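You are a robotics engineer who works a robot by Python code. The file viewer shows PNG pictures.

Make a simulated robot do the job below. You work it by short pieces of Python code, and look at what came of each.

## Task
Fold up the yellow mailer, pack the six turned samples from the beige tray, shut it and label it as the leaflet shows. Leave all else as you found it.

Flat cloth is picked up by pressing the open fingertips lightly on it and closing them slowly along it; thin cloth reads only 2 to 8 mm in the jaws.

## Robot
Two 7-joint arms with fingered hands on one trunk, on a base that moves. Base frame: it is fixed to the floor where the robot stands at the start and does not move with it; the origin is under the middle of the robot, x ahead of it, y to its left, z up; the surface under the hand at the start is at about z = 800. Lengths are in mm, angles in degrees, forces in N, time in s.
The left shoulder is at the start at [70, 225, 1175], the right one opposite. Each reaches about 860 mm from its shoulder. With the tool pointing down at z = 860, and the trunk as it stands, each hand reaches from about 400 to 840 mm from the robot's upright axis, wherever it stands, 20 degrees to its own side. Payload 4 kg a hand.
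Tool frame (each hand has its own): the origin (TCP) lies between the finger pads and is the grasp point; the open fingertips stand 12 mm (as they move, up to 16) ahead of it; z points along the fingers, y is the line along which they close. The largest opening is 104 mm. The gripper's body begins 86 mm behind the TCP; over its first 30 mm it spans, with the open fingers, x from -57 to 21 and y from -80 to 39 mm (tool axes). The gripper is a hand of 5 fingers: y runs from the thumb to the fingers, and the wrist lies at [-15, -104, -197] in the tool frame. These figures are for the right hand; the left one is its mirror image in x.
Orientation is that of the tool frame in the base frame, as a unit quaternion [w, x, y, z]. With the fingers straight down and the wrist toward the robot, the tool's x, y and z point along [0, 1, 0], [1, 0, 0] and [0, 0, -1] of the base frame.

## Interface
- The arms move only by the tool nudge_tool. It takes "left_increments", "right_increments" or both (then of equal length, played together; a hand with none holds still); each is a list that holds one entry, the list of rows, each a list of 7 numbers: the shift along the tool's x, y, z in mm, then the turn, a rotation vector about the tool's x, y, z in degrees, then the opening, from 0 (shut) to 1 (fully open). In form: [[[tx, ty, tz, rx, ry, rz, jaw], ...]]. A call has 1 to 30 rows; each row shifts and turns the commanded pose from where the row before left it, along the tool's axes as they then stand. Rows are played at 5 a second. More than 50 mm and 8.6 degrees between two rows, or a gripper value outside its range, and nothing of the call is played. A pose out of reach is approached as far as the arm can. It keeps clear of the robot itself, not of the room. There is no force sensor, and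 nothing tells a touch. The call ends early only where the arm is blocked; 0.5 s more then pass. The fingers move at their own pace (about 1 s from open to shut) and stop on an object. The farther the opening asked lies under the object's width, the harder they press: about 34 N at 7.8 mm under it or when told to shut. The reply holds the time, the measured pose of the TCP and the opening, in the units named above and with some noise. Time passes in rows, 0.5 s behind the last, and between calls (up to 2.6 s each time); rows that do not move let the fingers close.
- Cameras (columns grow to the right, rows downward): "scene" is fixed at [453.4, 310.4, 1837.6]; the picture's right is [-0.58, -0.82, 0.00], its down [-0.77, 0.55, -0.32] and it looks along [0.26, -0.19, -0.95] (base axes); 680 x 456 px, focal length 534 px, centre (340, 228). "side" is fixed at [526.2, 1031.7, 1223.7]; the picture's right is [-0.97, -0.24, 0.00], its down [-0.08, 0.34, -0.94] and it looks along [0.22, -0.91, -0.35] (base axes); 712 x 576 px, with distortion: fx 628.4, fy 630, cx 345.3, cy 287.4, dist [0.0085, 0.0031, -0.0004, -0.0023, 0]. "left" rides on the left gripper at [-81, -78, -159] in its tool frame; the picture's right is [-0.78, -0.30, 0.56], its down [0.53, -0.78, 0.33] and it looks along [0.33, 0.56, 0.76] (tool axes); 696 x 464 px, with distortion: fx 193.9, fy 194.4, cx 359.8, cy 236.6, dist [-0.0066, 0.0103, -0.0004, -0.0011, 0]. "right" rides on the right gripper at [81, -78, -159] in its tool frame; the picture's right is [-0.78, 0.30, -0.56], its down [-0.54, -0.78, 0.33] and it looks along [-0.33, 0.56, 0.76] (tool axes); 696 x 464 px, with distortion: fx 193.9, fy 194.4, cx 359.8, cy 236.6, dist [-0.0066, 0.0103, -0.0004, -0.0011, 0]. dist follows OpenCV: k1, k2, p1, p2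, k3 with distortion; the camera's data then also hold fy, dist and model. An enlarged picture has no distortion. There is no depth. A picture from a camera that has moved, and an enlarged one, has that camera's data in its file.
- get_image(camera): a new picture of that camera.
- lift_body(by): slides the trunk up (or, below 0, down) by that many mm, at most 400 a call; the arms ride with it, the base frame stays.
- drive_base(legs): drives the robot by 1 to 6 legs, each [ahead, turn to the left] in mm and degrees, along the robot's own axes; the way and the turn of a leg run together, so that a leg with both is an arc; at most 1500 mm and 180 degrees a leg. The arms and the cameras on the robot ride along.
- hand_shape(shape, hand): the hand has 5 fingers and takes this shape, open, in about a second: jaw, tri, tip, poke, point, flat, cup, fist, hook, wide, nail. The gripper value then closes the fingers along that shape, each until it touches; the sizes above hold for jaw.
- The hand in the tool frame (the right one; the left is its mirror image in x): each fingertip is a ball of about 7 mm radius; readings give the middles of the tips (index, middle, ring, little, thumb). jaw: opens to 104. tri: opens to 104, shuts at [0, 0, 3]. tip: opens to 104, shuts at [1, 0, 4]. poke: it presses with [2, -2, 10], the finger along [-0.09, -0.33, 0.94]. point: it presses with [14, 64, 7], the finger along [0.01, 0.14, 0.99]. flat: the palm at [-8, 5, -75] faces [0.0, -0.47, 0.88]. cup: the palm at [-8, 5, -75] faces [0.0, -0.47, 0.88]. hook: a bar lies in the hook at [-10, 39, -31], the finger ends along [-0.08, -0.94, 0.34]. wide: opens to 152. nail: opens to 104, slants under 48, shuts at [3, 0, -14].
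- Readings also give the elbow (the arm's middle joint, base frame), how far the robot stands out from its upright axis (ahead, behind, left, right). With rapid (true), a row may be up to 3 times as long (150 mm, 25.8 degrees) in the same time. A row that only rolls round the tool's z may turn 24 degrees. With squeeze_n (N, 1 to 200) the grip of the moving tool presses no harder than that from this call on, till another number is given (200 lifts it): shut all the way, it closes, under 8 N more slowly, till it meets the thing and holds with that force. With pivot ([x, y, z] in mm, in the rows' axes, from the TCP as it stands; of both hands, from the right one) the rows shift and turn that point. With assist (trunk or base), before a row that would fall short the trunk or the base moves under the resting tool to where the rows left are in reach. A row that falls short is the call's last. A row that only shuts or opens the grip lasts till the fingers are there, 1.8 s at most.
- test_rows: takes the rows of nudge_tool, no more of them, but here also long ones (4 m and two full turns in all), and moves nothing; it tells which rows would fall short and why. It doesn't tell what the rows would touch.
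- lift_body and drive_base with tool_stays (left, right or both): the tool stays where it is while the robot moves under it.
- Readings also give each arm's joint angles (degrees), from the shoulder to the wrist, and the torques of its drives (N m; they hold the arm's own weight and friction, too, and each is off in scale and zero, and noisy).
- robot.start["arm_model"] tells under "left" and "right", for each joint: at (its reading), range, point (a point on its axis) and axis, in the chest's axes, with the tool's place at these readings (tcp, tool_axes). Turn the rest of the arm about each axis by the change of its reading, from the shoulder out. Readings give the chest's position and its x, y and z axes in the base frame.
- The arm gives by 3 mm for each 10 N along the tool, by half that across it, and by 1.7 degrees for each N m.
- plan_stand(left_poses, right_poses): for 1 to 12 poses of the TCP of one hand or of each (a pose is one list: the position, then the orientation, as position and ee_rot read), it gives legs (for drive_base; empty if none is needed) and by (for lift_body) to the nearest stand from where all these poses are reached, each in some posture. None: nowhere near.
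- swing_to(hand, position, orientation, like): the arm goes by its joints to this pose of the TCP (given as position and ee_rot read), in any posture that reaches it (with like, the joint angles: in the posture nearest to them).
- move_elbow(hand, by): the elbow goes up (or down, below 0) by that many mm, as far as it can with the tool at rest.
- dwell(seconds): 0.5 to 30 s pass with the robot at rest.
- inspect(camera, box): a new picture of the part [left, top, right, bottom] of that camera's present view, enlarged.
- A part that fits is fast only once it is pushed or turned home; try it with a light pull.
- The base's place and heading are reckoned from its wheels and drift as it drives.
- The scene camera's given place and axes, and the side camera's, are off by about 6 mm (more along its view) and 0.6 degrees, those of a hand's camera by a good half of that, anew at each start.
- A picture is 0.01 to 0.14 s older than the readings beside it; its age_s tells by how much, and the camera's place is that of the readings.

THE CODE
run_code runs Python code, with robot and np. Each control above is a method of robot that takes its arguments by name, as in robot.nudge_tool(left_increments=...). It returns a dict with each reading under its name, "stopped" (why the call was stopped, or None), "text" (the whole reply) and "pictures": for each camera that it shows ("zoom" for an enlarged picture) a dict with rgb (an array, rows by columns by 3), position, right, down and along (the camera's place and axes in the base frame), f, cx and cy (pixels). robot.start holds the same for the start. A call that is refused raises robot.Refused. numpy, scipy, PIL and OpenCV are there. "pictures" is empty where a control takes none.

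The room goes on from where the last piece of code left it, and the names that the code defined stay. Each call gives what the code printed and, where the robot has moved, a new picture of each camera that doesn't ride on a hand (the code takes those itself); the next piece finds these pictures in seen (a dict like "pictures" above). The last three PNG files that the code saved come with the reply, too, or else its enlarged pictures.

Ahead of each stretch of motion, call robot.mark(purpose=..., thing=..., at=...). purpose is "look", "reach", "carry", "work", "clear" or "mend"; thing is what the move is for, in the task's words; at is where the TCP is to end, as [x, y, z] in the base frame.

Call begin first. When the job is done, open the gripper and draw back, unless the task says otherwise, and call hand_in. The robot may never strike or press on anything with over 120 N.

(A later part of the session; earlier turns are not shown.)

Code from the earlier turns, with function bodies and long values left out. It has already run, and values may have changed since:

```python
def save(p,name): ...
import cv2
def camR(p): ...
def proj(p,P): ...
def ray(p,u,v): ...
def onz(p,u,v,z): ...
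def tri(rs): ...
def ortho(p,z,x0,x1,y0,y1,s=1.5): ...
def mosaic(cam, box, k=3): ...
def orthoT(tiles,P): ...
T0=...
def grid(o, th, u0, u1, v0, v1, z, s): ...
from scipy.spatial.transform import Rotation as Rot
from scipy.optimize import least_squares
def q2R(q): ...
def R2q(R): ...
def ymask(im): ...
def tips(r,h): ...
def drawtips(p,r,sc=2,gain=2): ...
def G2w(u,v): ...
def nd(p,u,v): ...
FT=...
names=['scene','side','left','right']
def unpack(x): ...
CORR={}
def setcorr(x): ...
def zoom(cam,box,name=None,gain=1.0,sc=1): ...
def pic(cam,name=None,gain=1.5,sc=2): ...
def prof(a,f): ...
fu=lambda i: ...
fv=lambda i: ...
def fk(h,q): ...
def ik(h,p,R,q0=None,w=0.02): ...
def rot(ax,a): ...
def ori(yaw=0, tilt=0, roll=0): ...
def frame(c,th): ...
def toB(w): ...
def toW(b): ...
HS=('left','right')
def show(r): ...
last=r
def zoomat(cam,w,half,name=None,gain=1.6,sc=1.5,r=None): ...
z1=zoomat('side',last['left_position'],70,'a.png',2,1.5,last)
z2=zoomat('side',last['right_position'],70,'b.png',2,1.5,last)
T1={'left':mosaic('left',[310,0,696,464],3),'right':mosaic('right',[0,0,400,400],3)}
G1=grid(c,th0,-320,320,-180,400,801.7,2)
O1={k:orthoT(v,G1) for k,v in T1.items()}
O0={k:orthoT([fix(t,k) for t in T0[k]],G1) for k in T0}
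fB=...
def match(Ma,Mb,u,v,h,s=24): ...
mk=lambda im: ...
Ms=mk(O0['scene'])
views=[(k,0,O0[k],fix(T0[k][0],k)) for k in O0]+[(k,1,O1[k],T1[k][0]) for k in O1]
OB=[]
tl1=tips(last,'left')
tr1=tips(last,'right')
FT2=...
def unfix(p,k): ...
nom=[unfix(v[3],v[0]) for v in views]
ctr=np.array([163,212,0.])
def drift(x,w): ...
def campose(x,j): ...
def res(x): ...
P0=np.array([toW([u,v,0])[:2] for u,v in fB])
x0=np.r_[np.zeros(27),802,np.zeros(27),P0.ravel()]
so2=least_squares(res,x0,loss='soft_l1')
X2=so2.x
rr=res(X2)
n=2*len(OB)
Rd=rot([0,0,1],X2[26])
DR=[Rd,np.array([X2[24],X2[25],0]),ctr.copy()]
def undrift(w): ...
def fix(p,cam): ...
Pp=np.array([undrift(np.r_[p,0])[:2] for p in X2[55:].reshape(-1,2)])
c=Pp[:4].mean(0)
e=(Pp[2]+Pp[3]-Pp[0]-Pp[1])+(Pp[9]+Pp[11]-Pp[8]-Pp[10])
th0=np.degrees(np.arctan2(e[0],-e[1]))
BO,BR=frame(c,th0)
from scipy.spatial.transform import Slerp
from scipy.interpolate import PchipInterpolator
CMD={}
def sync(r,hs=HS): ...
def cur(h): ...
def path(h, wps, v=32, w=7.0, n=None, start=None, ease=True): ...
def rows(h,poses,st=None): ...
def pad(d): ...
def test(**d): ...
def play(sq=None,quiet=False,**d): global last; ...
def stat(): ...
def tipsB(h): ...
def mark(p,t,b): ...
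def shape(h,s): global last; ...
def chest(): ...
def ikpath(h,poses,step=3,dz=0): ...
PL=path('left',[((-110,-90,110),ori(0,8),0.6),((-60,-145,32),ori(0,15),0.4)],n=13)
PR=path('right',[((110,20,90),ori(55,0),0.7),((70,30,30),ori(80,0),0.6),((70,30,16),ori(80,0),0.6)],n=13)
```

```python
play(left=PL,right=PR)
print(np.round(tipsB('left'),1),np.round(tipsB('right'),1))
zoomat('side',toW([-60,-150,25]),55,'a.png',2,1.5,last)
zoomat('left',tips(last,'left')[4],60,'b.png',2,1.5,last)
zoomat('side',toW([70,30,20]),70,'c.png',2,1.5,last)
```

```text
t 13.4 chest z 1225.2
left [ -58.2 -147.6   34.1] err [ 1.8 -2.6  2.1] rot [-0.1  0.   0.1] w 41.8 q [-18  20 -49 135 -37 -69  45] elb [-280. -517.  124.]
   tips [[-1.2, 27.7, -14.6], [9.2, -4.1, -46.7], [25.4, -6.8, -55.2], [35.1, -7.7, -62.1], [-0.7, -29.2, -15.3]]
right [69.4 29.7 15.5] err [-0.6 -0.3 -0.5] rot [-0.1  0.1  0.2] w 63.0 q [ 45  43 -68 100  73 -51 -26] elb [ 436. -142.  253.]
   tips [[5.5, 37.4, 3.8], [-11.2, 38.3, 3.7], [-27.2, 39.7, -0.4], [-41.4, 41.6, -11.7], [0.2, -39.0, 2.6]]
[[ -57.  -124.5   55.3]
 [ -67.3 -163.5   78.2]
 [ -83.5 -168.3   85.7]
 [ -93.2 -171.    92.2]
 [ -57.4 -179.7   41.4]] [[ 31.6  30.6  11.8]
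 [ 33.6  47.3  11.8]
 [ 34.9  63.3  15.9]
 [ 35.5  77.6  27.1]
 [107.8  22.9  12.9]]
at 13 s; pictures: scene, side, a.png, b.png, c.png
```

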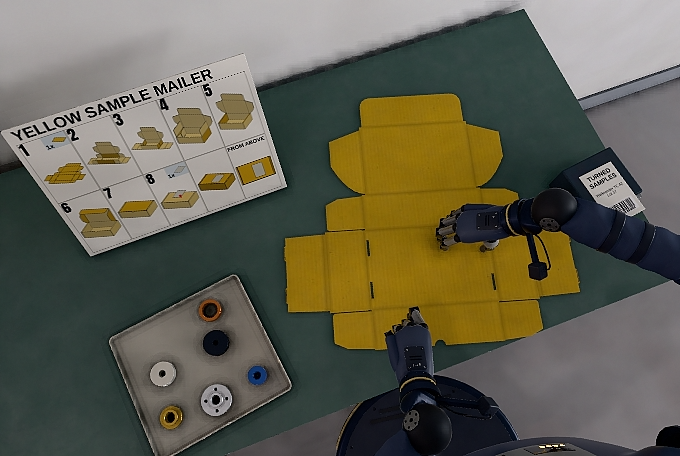

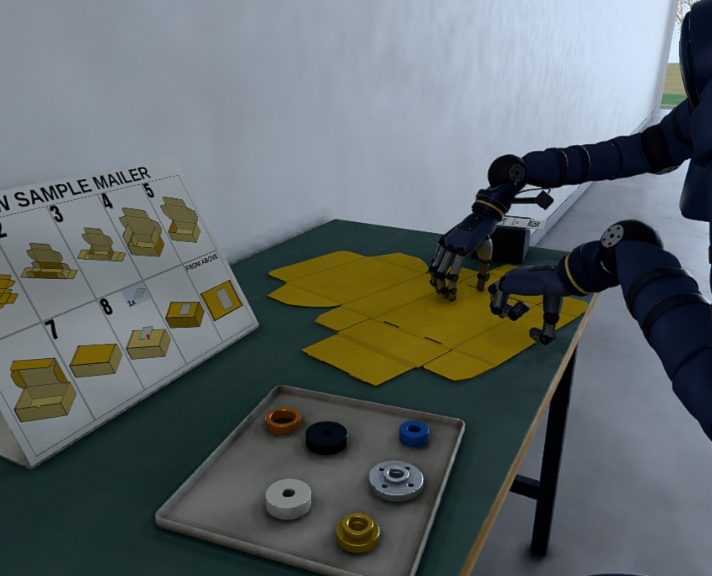

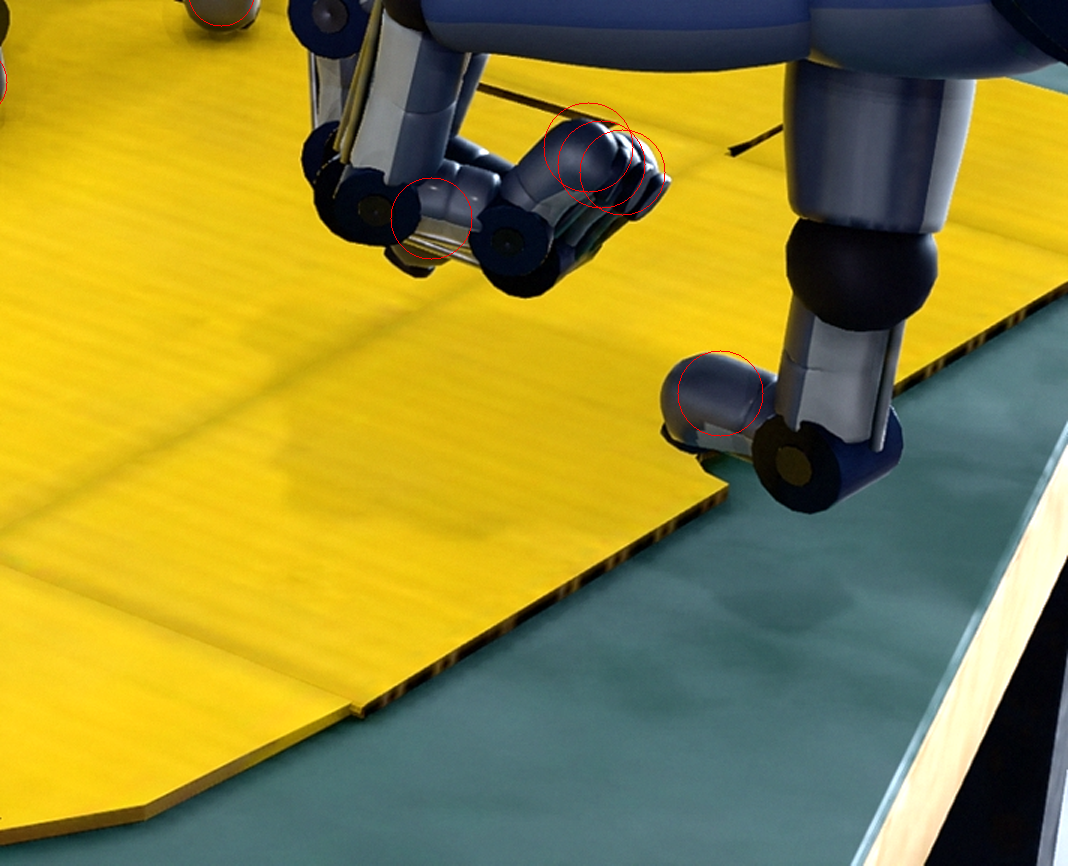

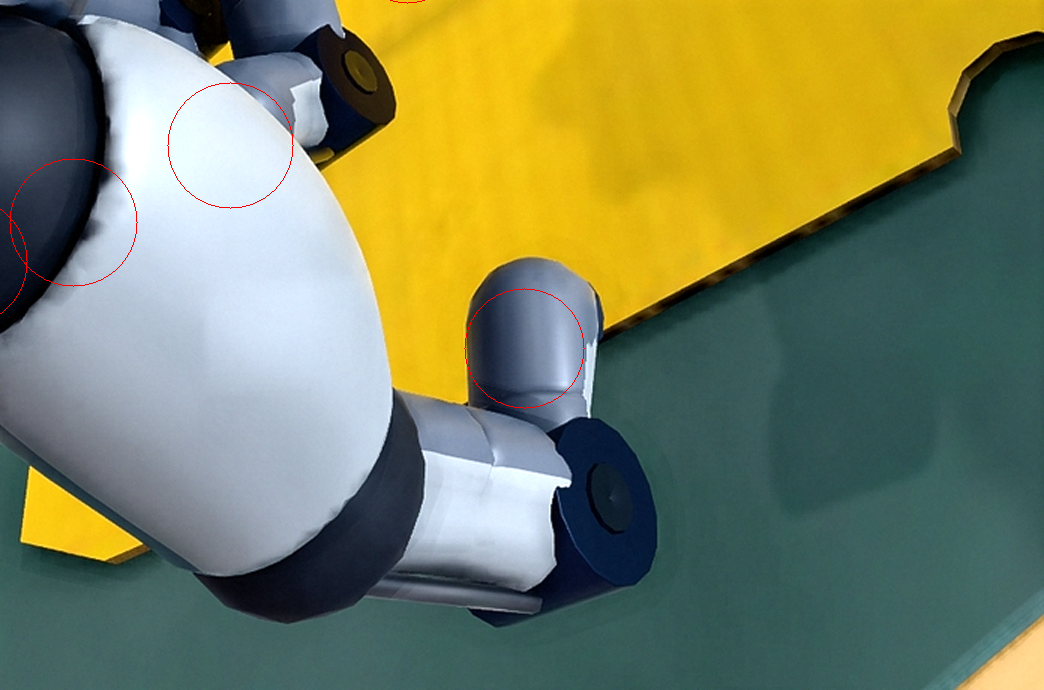

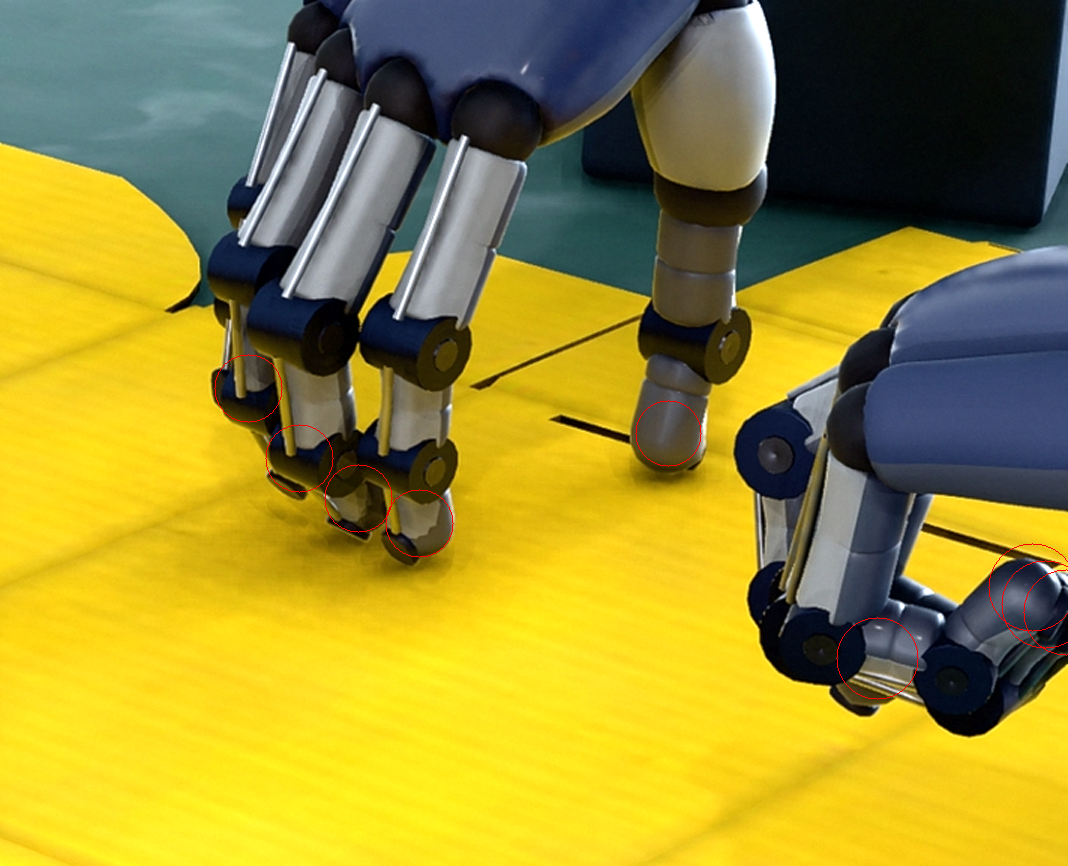

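```python
r=robot.get_image(camera='left'); print([k for k in r.keys()])
PL=path('left',[((-60,-140,28),ori(0,15),0.58)],n=3)
PR=path('right',[((70,30,12),None,None)],n=3)
play(left=PL,right=PR)
print(np.round(tipsB('left'),1),np.round(tipsB('right'),1))
zoomat('side',toW([-60,-150,25]),55,'a.png',2,1.5,last)
zoomat('left',tips(last,'left')[4],60,'b.png',2,1.5,last)
```

```text
['stopped', 'text', 'taken', 'pictures']
t 14.5 chest z 1225.3
left [ -59.8 -143.4   27.7] err [ 0.2 -3.4 -0.3] rot [-0.   0.  -0.2] w 59.7 q [-18  20 -48 134 -36 -68  45] elb [-282. -513.  121.]
   tips [[0.3, 36.7, -5.1], [9.2, -4.1, -46.7], [25.4, -6.8, -55.2], [35.1, -7.7, -62.1], [-0.8, -37.5, -5.7]]
right [69.7 28.6 15.6] err [-0.3 -1.4  3.6] rot [-0.1  0.3 -0.1] w 61.4 q [ 45  43 -68 100  72 -50 -26] elb [ 433. -145.  248.]
   tips [[5.5, 37.4, 3.8], [-10.6, 37.0, 4.4], [-27.2, 39.7, -0.4], [-41.4, 41.6, -11.7], [0.2, -39.0, 2.6]]
[[ -60.  -109.3   42.1]
 [ -69.1 -159.4   71.8]
 [ -85.3 -164.2   79.3]
 [ -95.  -166.8   85.7]
 [ -59.1 -181.1   23.5]] [[ 31.9  29.7  12. ]
 [ 35.1  45.5  11.4]
 [ 35.3  62.3  16.2]
 [ 36.   76.6  27.4]
 [108.   21.6  12.8]]
at 14 s; pictures: scene, side, a.png, b.png
```

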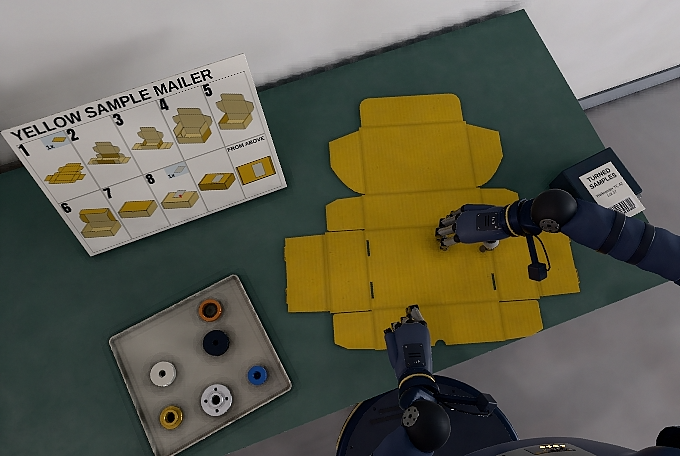

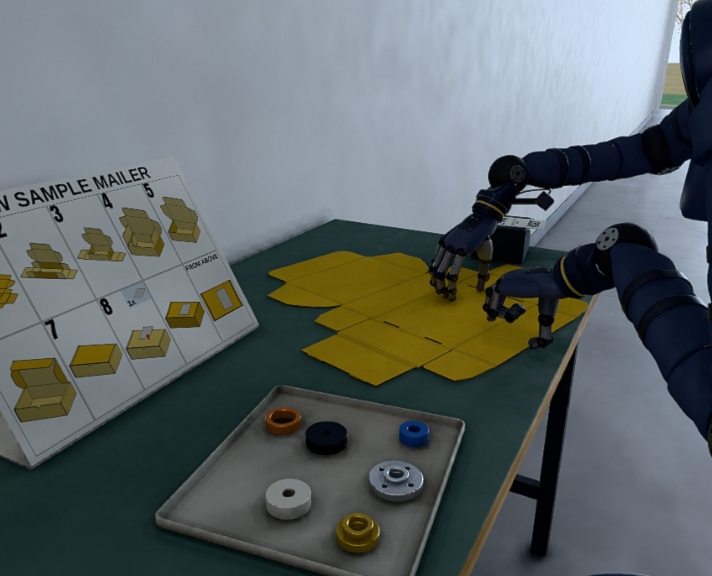

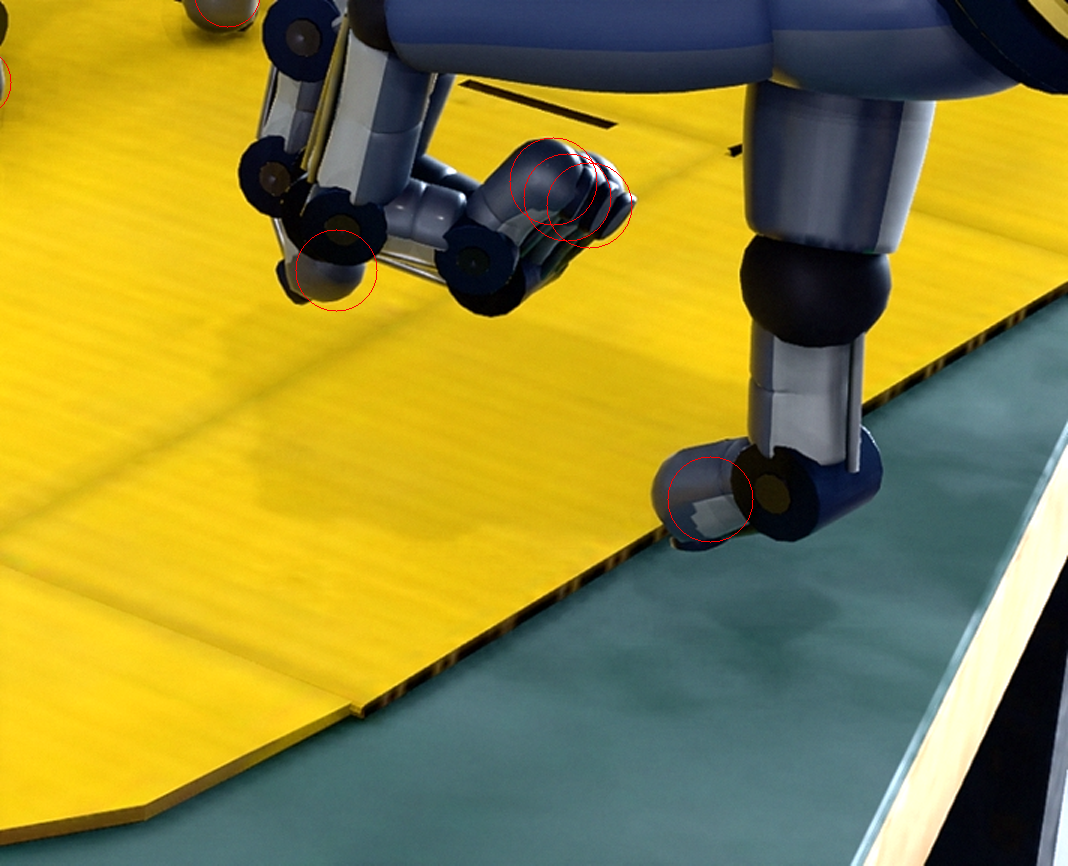

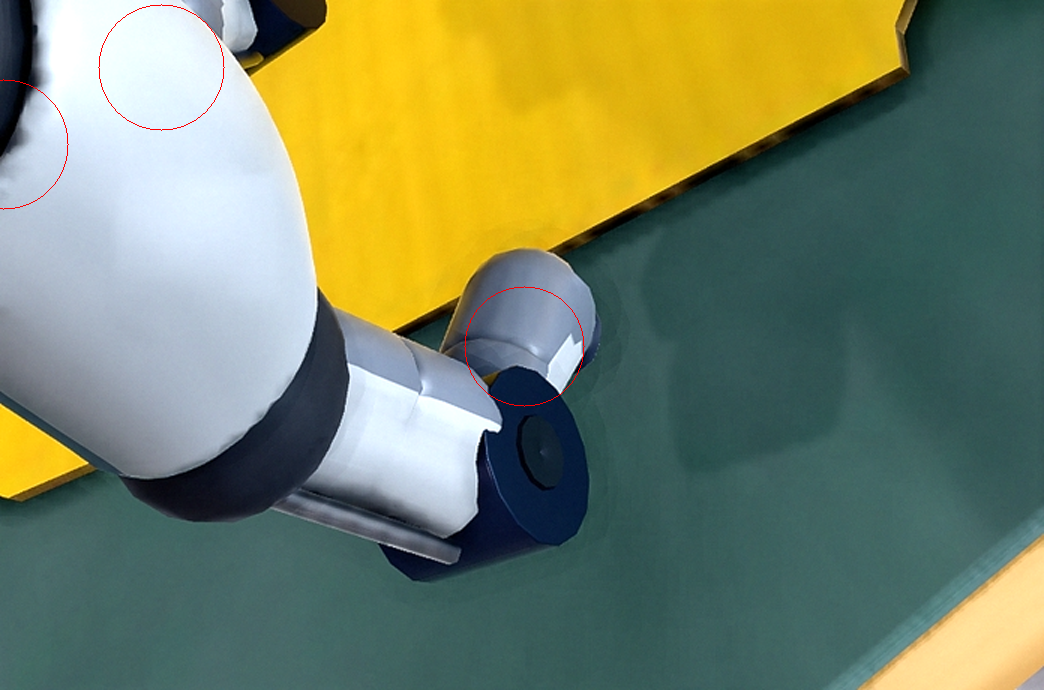

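```python
sync(last,['left'])
p=cur('left')[0]
play(left=path('left',[(p+[0,6,-10],),(p+[0,9,-15],)],n=4))
print(np.round(tipsB('left'),1))
zoomat('side',toW([-60,-160,10]),35,'a.png',2,1.5)
zoomat('left',tips(last,'left')[4],40,'b.png',2,1.5)
```

```text
t 15.8 chest z 1224.8
left [ -60.2 -132.7   13.6] err [-0.4  1.7  0.9] rot [-0.  -0.   0.4] w 60.1 q [-17  20 -47 130 -35 -66  46] elb [-281. -508.  121.]
   tips [[0.3, 36.7, -5.1], [9.2, -4.1, -46.7], [25.4, -6.8, -55.2], [35.1, -7.7, -62.1], [-0.8, -37.5, -5.7]]
right [69.8 28.4 15.7] err [-0.2 -1.6  3.7] rot [ 0.3  0.3 -0.2] w 60.4 q [ 45  43 -68 100  72 -50 -26] elb [ 433. -145.  248.]
   tips [[5.5, 37.4, 3.8], [-11.5, 38.5, 4.2], [-27.2, 39.7, -0.4], [-41.4, 41.6, -11.7], [0.2, -39.0, 2.6]]
[[ -60.6  -98.5   28. ]
 [ -69.4 -148.7   57.7]
 [ -85.5 -153.6   65.2]
 [ -95.2 -156.2   71.6]
 [ -59.3 -170.4    9.4]]
at 16 s; pictures: scene, side, a.png, b.png
```

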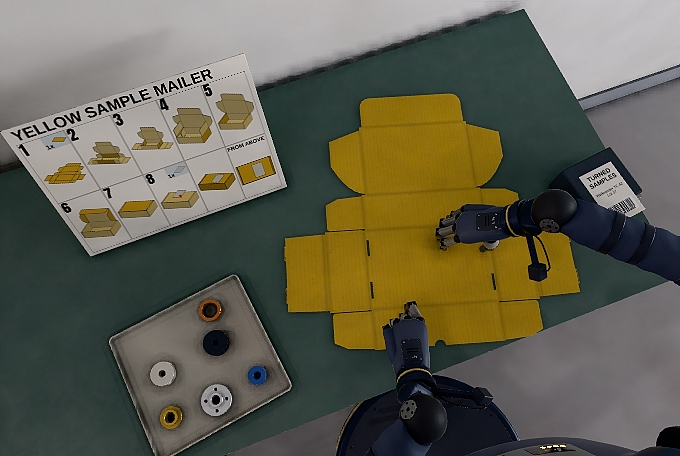

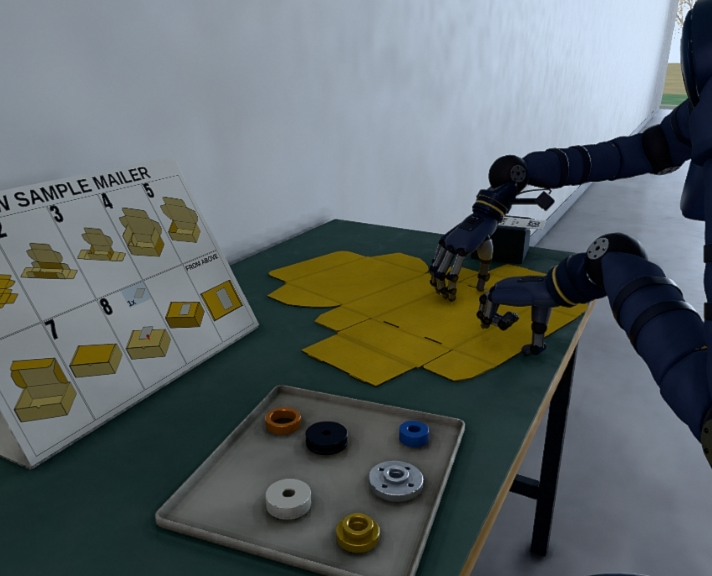

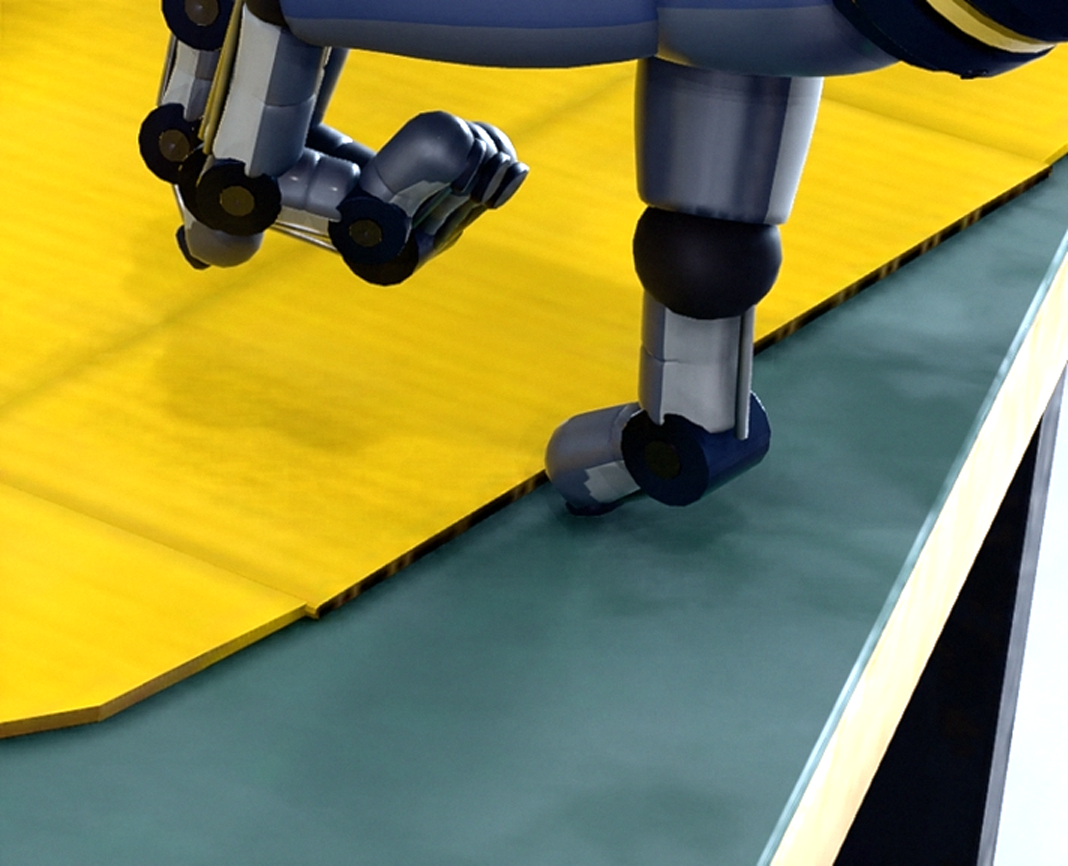

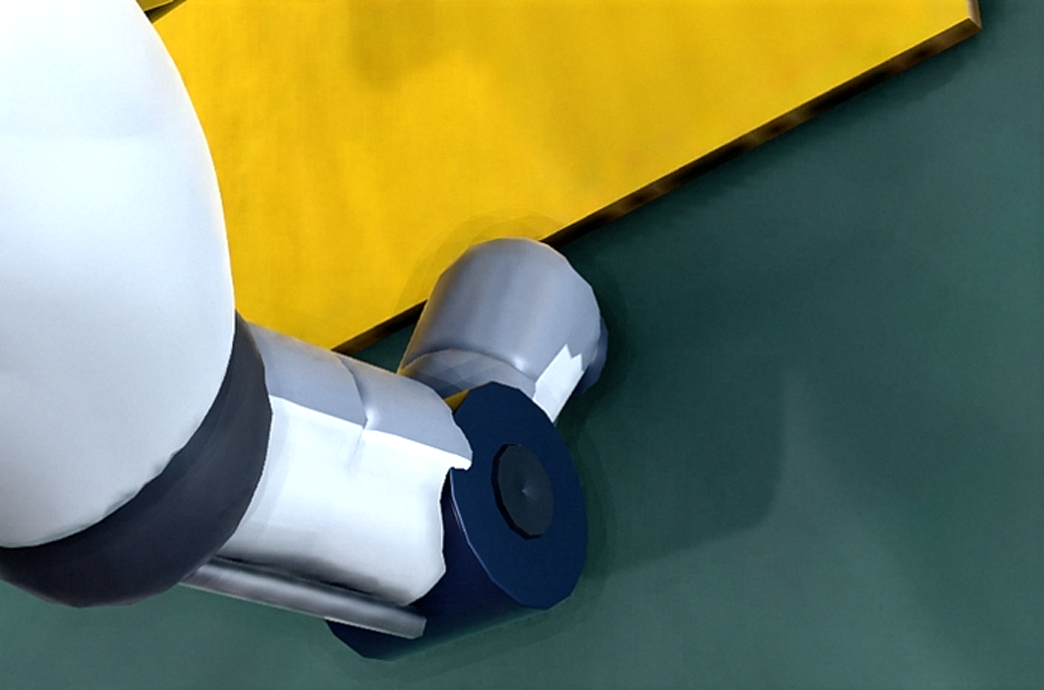

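```python
p=cur('left')[0]
mark('work','front wall of the yellow mailer',p+[0,9,0])
play(left=path('left',[(p+[0,2,-1],),(p+[0,9,-1],)],n=4))
print(np.round(tipsB('left'),1))
zoomat('side',toW([-60,-160,10]),35,'a.png',2,1.5)
zoomat('left',tips(last,'left')[4],40,'b.png',2,1.5)
```

```text
t 17.0 chest z 1223.8
left [ -60.2 -126.8   14.2] err [-0.4 -1.4  2.5] rot [-0.3 -0.   0.2] w 60.1 q [-16  20 -47 130 -34 -66  45] elb [-278. -501.  118.]
   tips [[0.3, 36.7, -5.1], [9.2, -4.1, -46.7], [25.4, -6.8, -55.2], [35.1, -7.7, -62.1], [1.1, -38.2, -4.8]]
right [69.3 28.7 15. ] err [-0.7 -1.3  3. ] rot [ 0.2  0.4 -0.1] w 61.1 q [ 45  43 -68 100  72 -50 -26] elb [ 433. -145.  248.]
   tips [[5.5, 37.4, 3.8], [-11.2, 38.8, 4.1], [-27.2, 39.7, -0.4], [-41.4, 41.6, -11.7], [0.2, -39.0, 2.6]]
[[ -60.5  -92.6   28.4]
 [ -69.4 -142.6   58.3]
 [ -85.6 -147.4   65.9]
 [ -95.3 -150.    72.3]
 [ -61.3 -165.     9.1]]
at 17 s; pictures: scene, side, a.png, b.png
```

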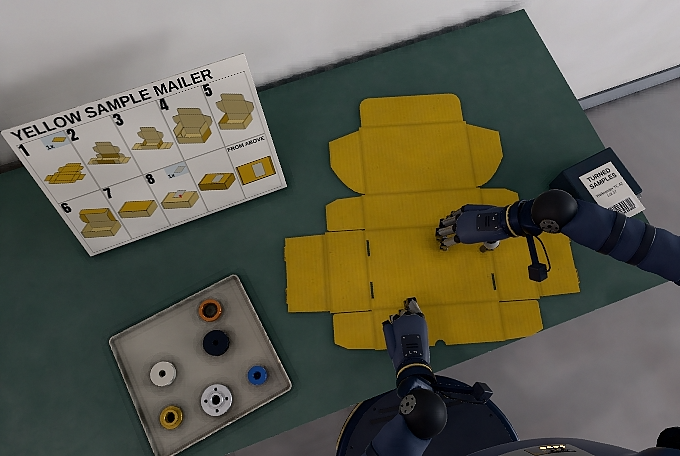

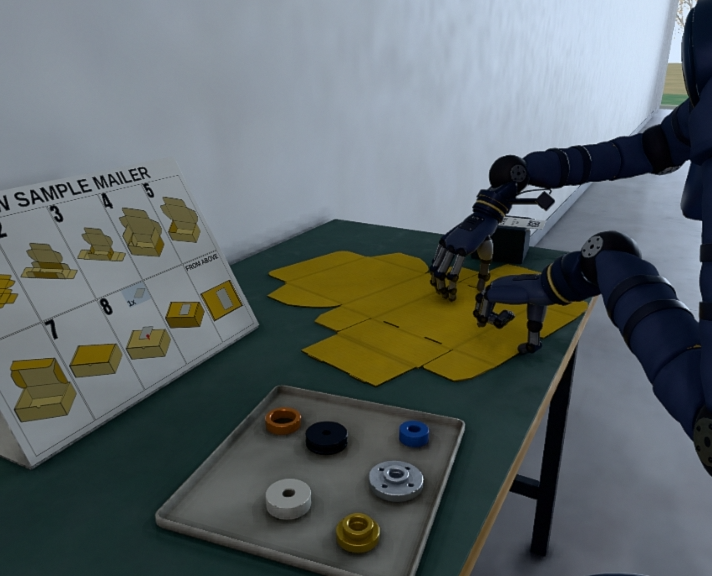

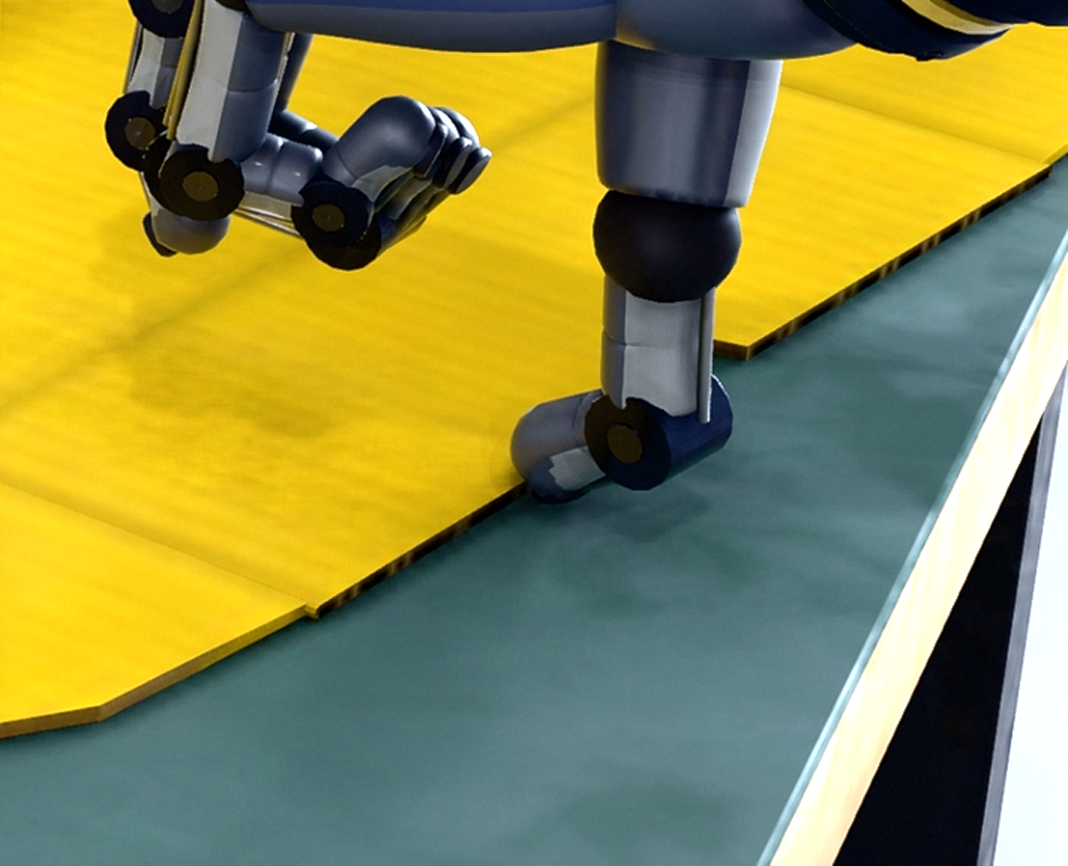

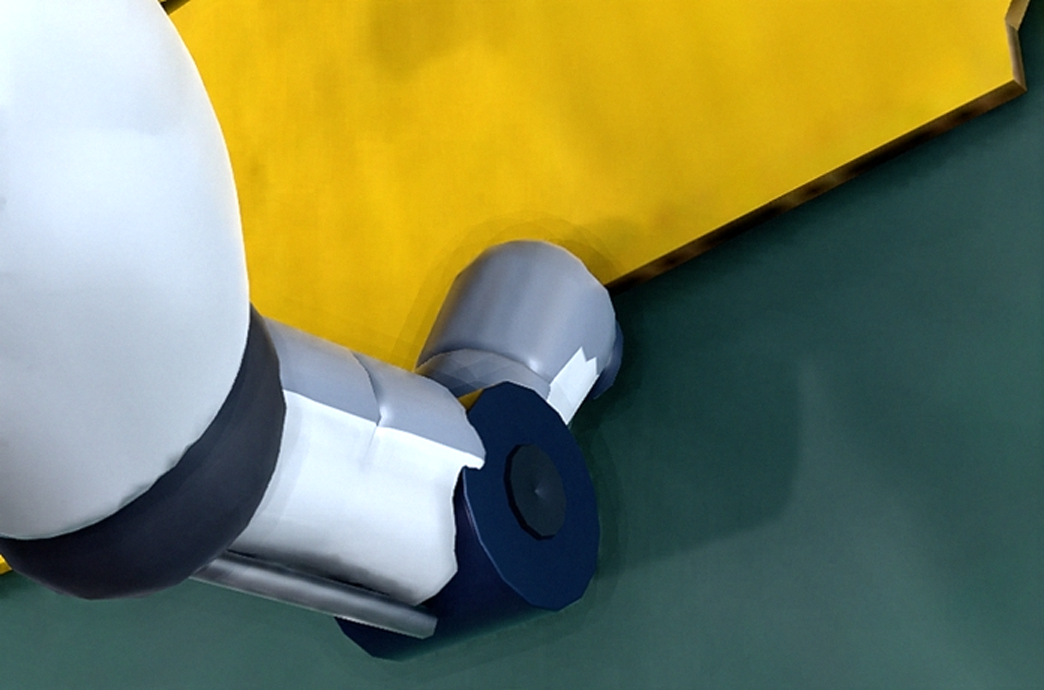

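```python
p=cur('left')[0]; R_=cur('left')[1]
P1=[(p+[0,2,0.5],R_,0.58),(p+[0,4,1],R_,0.58),(p+[0,4,3],R_,0.58),(p+[0,4,7],R_,0.58),(p+[0,4.5,12],R_,0.58),(p+[0,5.5,17],R_,0.58)]
play(left=P1)
print(np.round(tipsB('left'),1))
zoomat('side',toW([-60,-160,10]),35,'a.png',2,1.5)
zoomat('left',tips(last,'left')[4],40,'b.png',2,1.5)
```

```text
t 18.6 chest z 1223.9
left [ -59.1 -117.    29.6] err [0.7 2.9 0.9] rot [0.1 0.1 0.2] w 60.1 q [-14  18 -47 132 -32 -69  43] elb [-279. -492.  112.]
   tips [[0.3, 36.7, -5.1], [9.2, -4.1, -46.7], [25.4, -6.8, -55.2], [35.1, -7.7, -62.1], [0.0, -37.9, -6.1]]
right [68.8 29.3 16. ] err [-1.2 -0.7  4. ] rot [0.1 0.2 0.1] w 61.9 q [ 45  43 -68 100  72 -51 -26] elb [ 434. -141.  249.]
   tips [[6.5, 35.0, 4.0], [-11.7, 40.5, 4.2], [-27.2, 39.7, -0.4], [-41.4, 41.6, -11.7], [0.1, -37.7, 3.3]]
[[ -59.4  -82.9   44. ]
 [ -68.2 -133.1   73.7]
 [ -84.4 -137.9   81.2]
 [ -94.1 -140.6   87.6]
 [ -59.1 -155.2   25.7]]
at 19 s; pictures: scene, side, a.png, b.png
```

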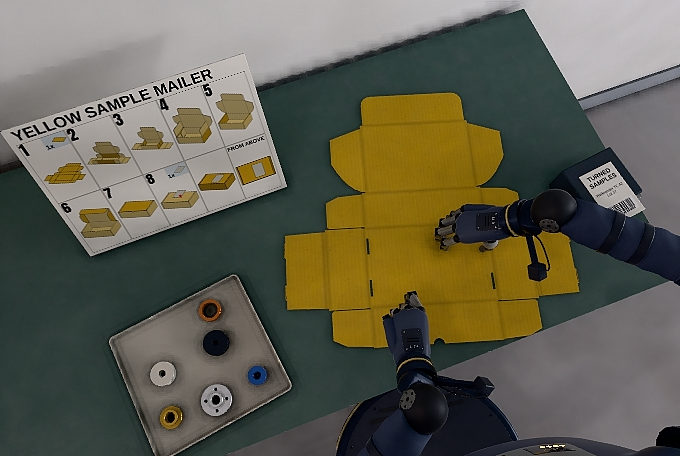

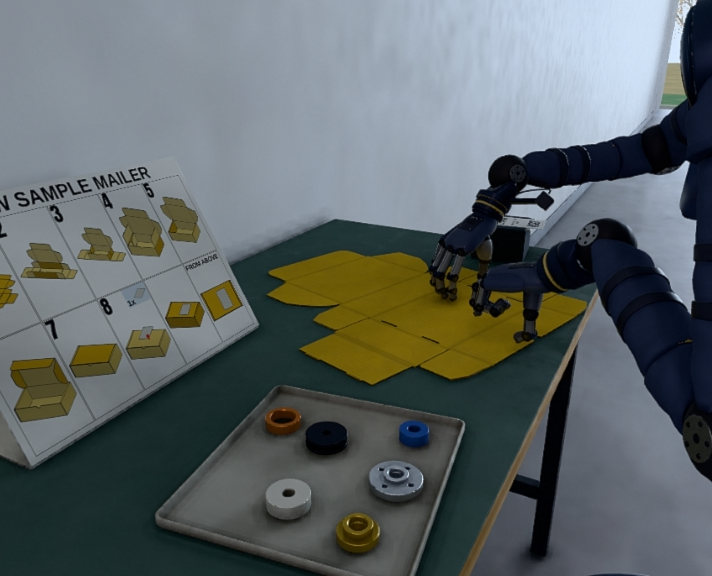

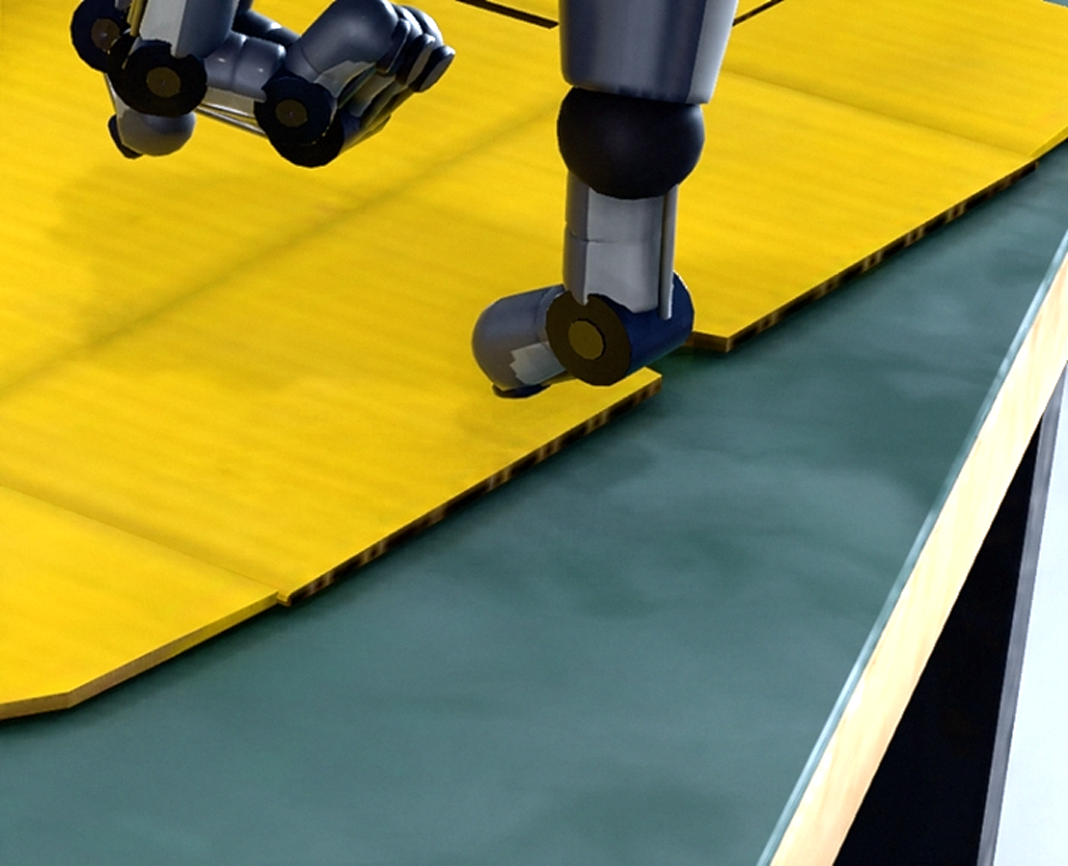

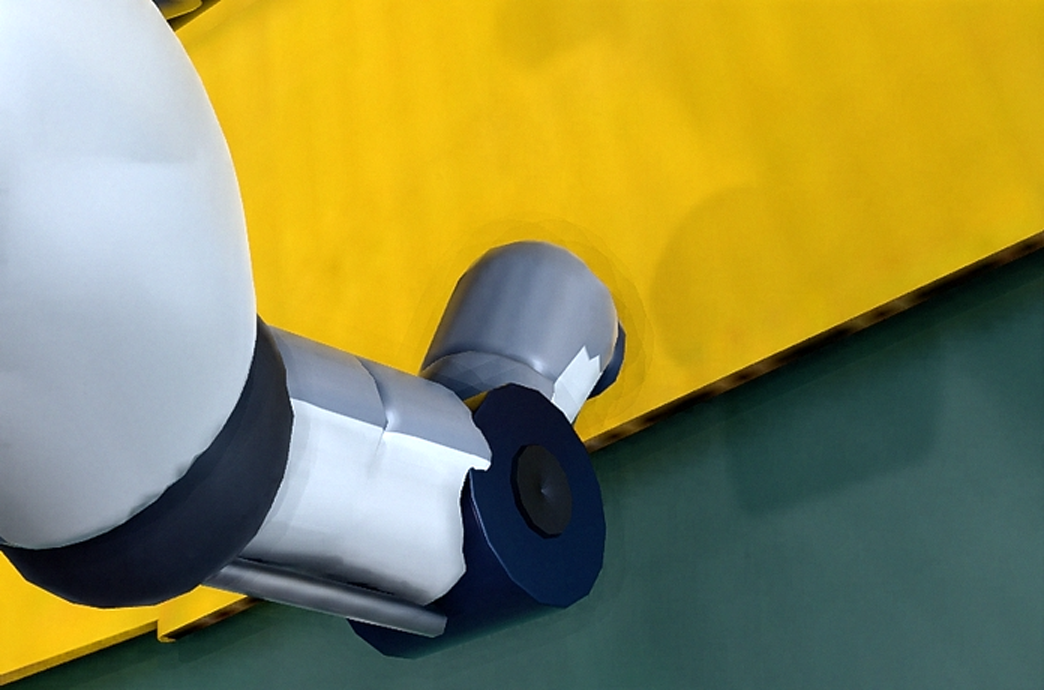

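```python
def mir(P): return [(-u,v) for u,v in P]
ear=lambda s:[(126,s*85),(200,s*85),(203,s*88),(203,s*142),(178,s*154),(126,s*158)]
wing=[(118,163),(128,164),(140,170),(152,180),(164,194),(175,211),(186.5,230),(186.5,289),(118,313)]
PAN={'base':(None,None,None,[(-128,-82),(128,-82),(128,82),(-128,82)]),
'F':('base',(0,-82),(-1,0,0),[(-126,-82),(-126,-160),(-11,-160),(-8,-153),(0,-150),(8,-153),(11,-160),(126,-160),(126,-82)]),
'B':('base',(0,82),(1,0,0),[(-126,82),(-126,160),(126,160),(126,82)]),
'L':('B',(0,160),(1,0,0),[(-118,160),(-118,320),(118,320),(118,160)]),
'T':('L',(0,320),(1,0,0),[(-113,320),(-113,372),(-109,385),(-101,391),(-92,393),(92,393),(101,391),(109,385),(113,372),(113,320)])}
for s,n_ in((1,'r'),(-1,'l')):
    m=(lambda P:P) if s>0 else mir
    PAN['EF'+n_]=('F',(s*126,0),(0,-s,0),m(ear(-1))); PAN['EB'+n_]=('B',(s*126,0),(0,-s,0),m(ear(1)))
    PAN['W'+n_]=('L',(s*118,0),(0,-s,0),m(wing))
    PAN['S'+n_]=('base',(s*128,0),(0,-s,0),m([(128,-83),(207,-83),(207,83),(128,83)]))
    PAN['M'+n_]=('S'+n_,(s*207,0),(0,-s,0),m([(207,-79),(214,-79),(214,79),(207,79)]))
    PAN['I'+n_]=('M'+n_,(s*214,0),(0,-s,0),m([(214,-79),(290,-76.5),(290,-60),(293,-58),(293,-29),(290,-27),(290,27),(293,29),(293,58),(290,60),(290,76.5),(214,79)]))
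SLOTS=[[(s*119.7,t*26.5),(s*124.3,t*26.5),(s*124.3,t*60),(s*119.7,t*60)] for s in(1,-1) for t in(1,-1)]
ST={k:0. for k in PAN if k!='base'}; ST.update(du=0.,dv=0.,yaw=0.,dh=0.,pitch=0.,roll=0.)
def xf(st):
    Tm={'base':(rot([0,0,1],st['yaw'])@rot([1,0,0],st['pitch'])@rot([0,1,0],st['roll']),np.array([st['du'],st['dv'],1.4+st['dh']]))}
    for k,(par,o,ax,_) in PAN.items():
        if par is None: continue
        R,t=Tm[par]; o=np.r_[o,0.]; Rk=rot(ax,st[k]); Tm[k]=(R@Rk,t+R@(o-Rk@o))
    return Tm
def ppt(k,u,v,n=0,st=None):
    R,t=xf(st or ST)[k]; return R@np.array([u,v,n],float)+t
def outline(st,keys=None,step=4,n=1.4,free=False):
    Tm=xf(st); out=[]
    for k in keys or PAN:
        polys=[PAN[k][3]]+(SLOTS if k=='base' else [])
        for ip,Pq in enumerate(polys):
            Pq=np.array(Pq,float); N=len(Pq)
            if free and k=='base' and ip==0: continue
            for i in range(N if (k=='base' or not free) else N-1):
                a,b=Pq[i],Pq[(i+1)%N]; m=max(1,int(np.linalg.norm(b-a)/step))
                if free and k in('B','L','Sl','Sr','Ml','Mr') and i==1: continue
                pts=a+(b-a)*(np.arange(m)[:,None]+.5)/m; out.append(np.c_[pts,np.full(m,n)]@Tm[k][0].T+Tm[k][1])
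    return np.vstack(out)
def overlay(p,name,st=None,gain=1.5,sc=2,keys=None,extra=None):
    im=cv2.resize(np.clip(p['rgb']*float(gain),0,255).astype(np.uint8),None,fx=sc,fy=sc,interpolation=cv2.INTER_CUBIC)
    Wp=toW(outline(st or ST,keys,5)); ok=(Wp-p['position'])@p['along']>20
    for x,y in proj(p,Wp[ok])*sc:
        if abs(x)<5000 and abs(y)<5000: cv2.circle(im,(int(x),int(y)),1,(255,0,0),-1)
    if extra is not None:
        for x,y in proj(p,toW(np.array(extra)))*sc: cv2.circle(im,(int(x),int(y)),3,(0,255,255),-1)
    save(im,name)
from scipy.ndimage import map_coordinates,distance_transform_edt
def edt(p):
    g=cv2.GaussianBlur(p['rgb'][...,0],(0,0),0.8); e=cv2.Canny(g,25,60)>0
    ym=cv2.dilate((ymask(p['rgb'])>0.6).astype(np.uint8),np.ones((5,5),np.uint8))>0
    return distance_transform_edt(~(e&ym))
def fit(ps,params,keys,st=None,scales=(6,2,0.8),upd=True):
    st=dict(st or ST); D=[edt(p) for p in ps]
    def f(x):
        s=dict(st); s.update(zip(params,x)); Wp=toW(outline(s,keys,3,free=True)); r=[]
        for p,d in zip(ps,D):
            uv=proj(p,Wp); h,w=d.shape; v=map_coordinates(d,[uv[:,1]-.5,uv[:,0]-.5],order=1,mode='nearest')
            v[(uv[:,0]<1)|(uv[:,1]<1)|(uv[:,0]>w-1)|(uv[:,1]>h-1)]=8; r.append(v)
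        return np.concatenate(r)
    x=np.array([st[k] for k in params])+1000
    for s in scales: x=least_squares(lambda y:f(y-1000),x,loss='arctan',f_scale=s,diff_step=1e-4,max_nfev=40).x
    x-=1000; st.update(zip(params,map(float,x))); print('fit',{k:round(st[k],1) for k in params},'inliers',round(float((f(x)<1).mean()),2))
    if upd: ST.update(st)
    return st
ps=zoom('scene',[250,70,620,370])
fit([ps],['du','dv','yaw'],None); overlay(ps,'a.png')
```

```text
fit {'du': -0.6, 'dv': 2.9, 'yaw': -0.5} inliers 0.71
at 19 s; pictures: a.png
```

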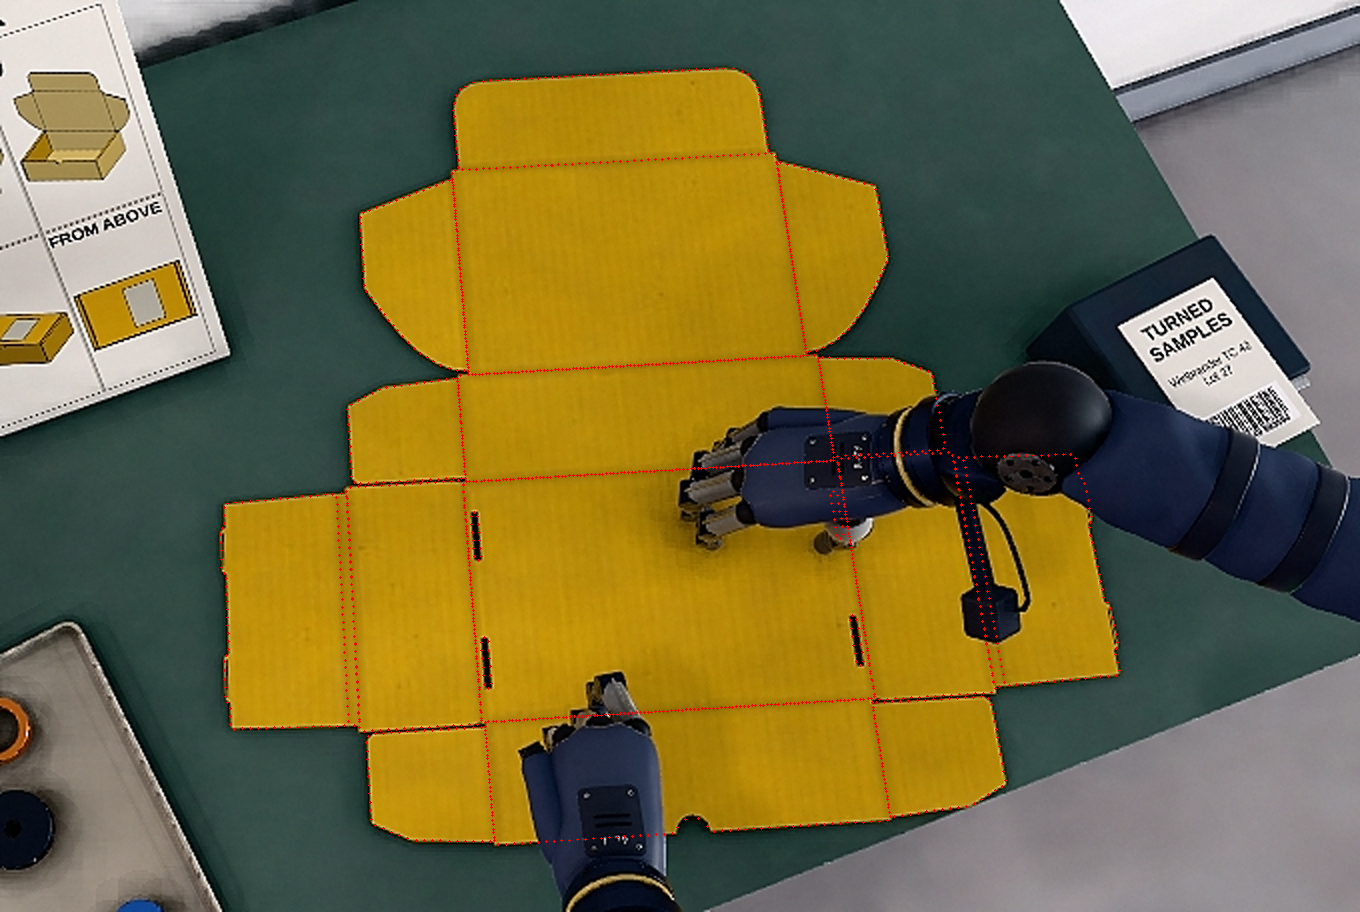

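```python
def at(pt,R,off): return np.array(pt,float)-R@np.array(off,float)
R_=ori(0,12); off=(-0.7,-35,-11)
mark('mend','front wall of the yellow mailer',at((-60,-167,10),R_,off))
play(left=path('left',[(at((-60,-169,20),R_,off),R_,0.52),(at((-60,-168,12),R_,off),)],n=5))
print(np.round(tipsB('left'),1))
zoomat('side',toW([-60,-160,10]),35,'a.png',2.5,1.5)
zoomat('left',tips(last,'left')[4],40,'b.png',2,1.5)
```

```text
t 20.2 chest z 1223.6
left [ -61.  -129.6   10.4] err [-0.3  1.8  1.9] rot [0.2 0.2 0. ] w 54.0 q [-15  20 -47 130 -31 -69  44] elb [-280. -495.  117.]
   tips [[0.2, 33.8, -8.9], [9.2, -4.1, -46.7], [25.4, -6.8, -55.2], [35.1, -7.7, -62.1], [0.0, -35.2, -9.8]]
right [68.8 28.3 15.5] err [-1.2 -1.7  3.5] rot [0.  0.  0.1] w 58.0 q [ 45  42 -68 100  72 -51 -26] elb [ 433. -141.  252.]
   tips [[6.4, 37.1, 4.5], [-11.3, 37.1, 3.2], [-27.2, 39.7, -0.4], [-41.4, 41.6, -11.7], [1.3, -35.3, 2.9]]
[[ -61.2  -98.5   26.2]
 [ -70.  -143.5   55.2]
 [ -86.2 -148.    63. ]
 [ -95.9 -150.3   69.6]
 [ -61.  -166.1   12.5]]
at 20 s; pictures: scene, side, a.png, b.png
```

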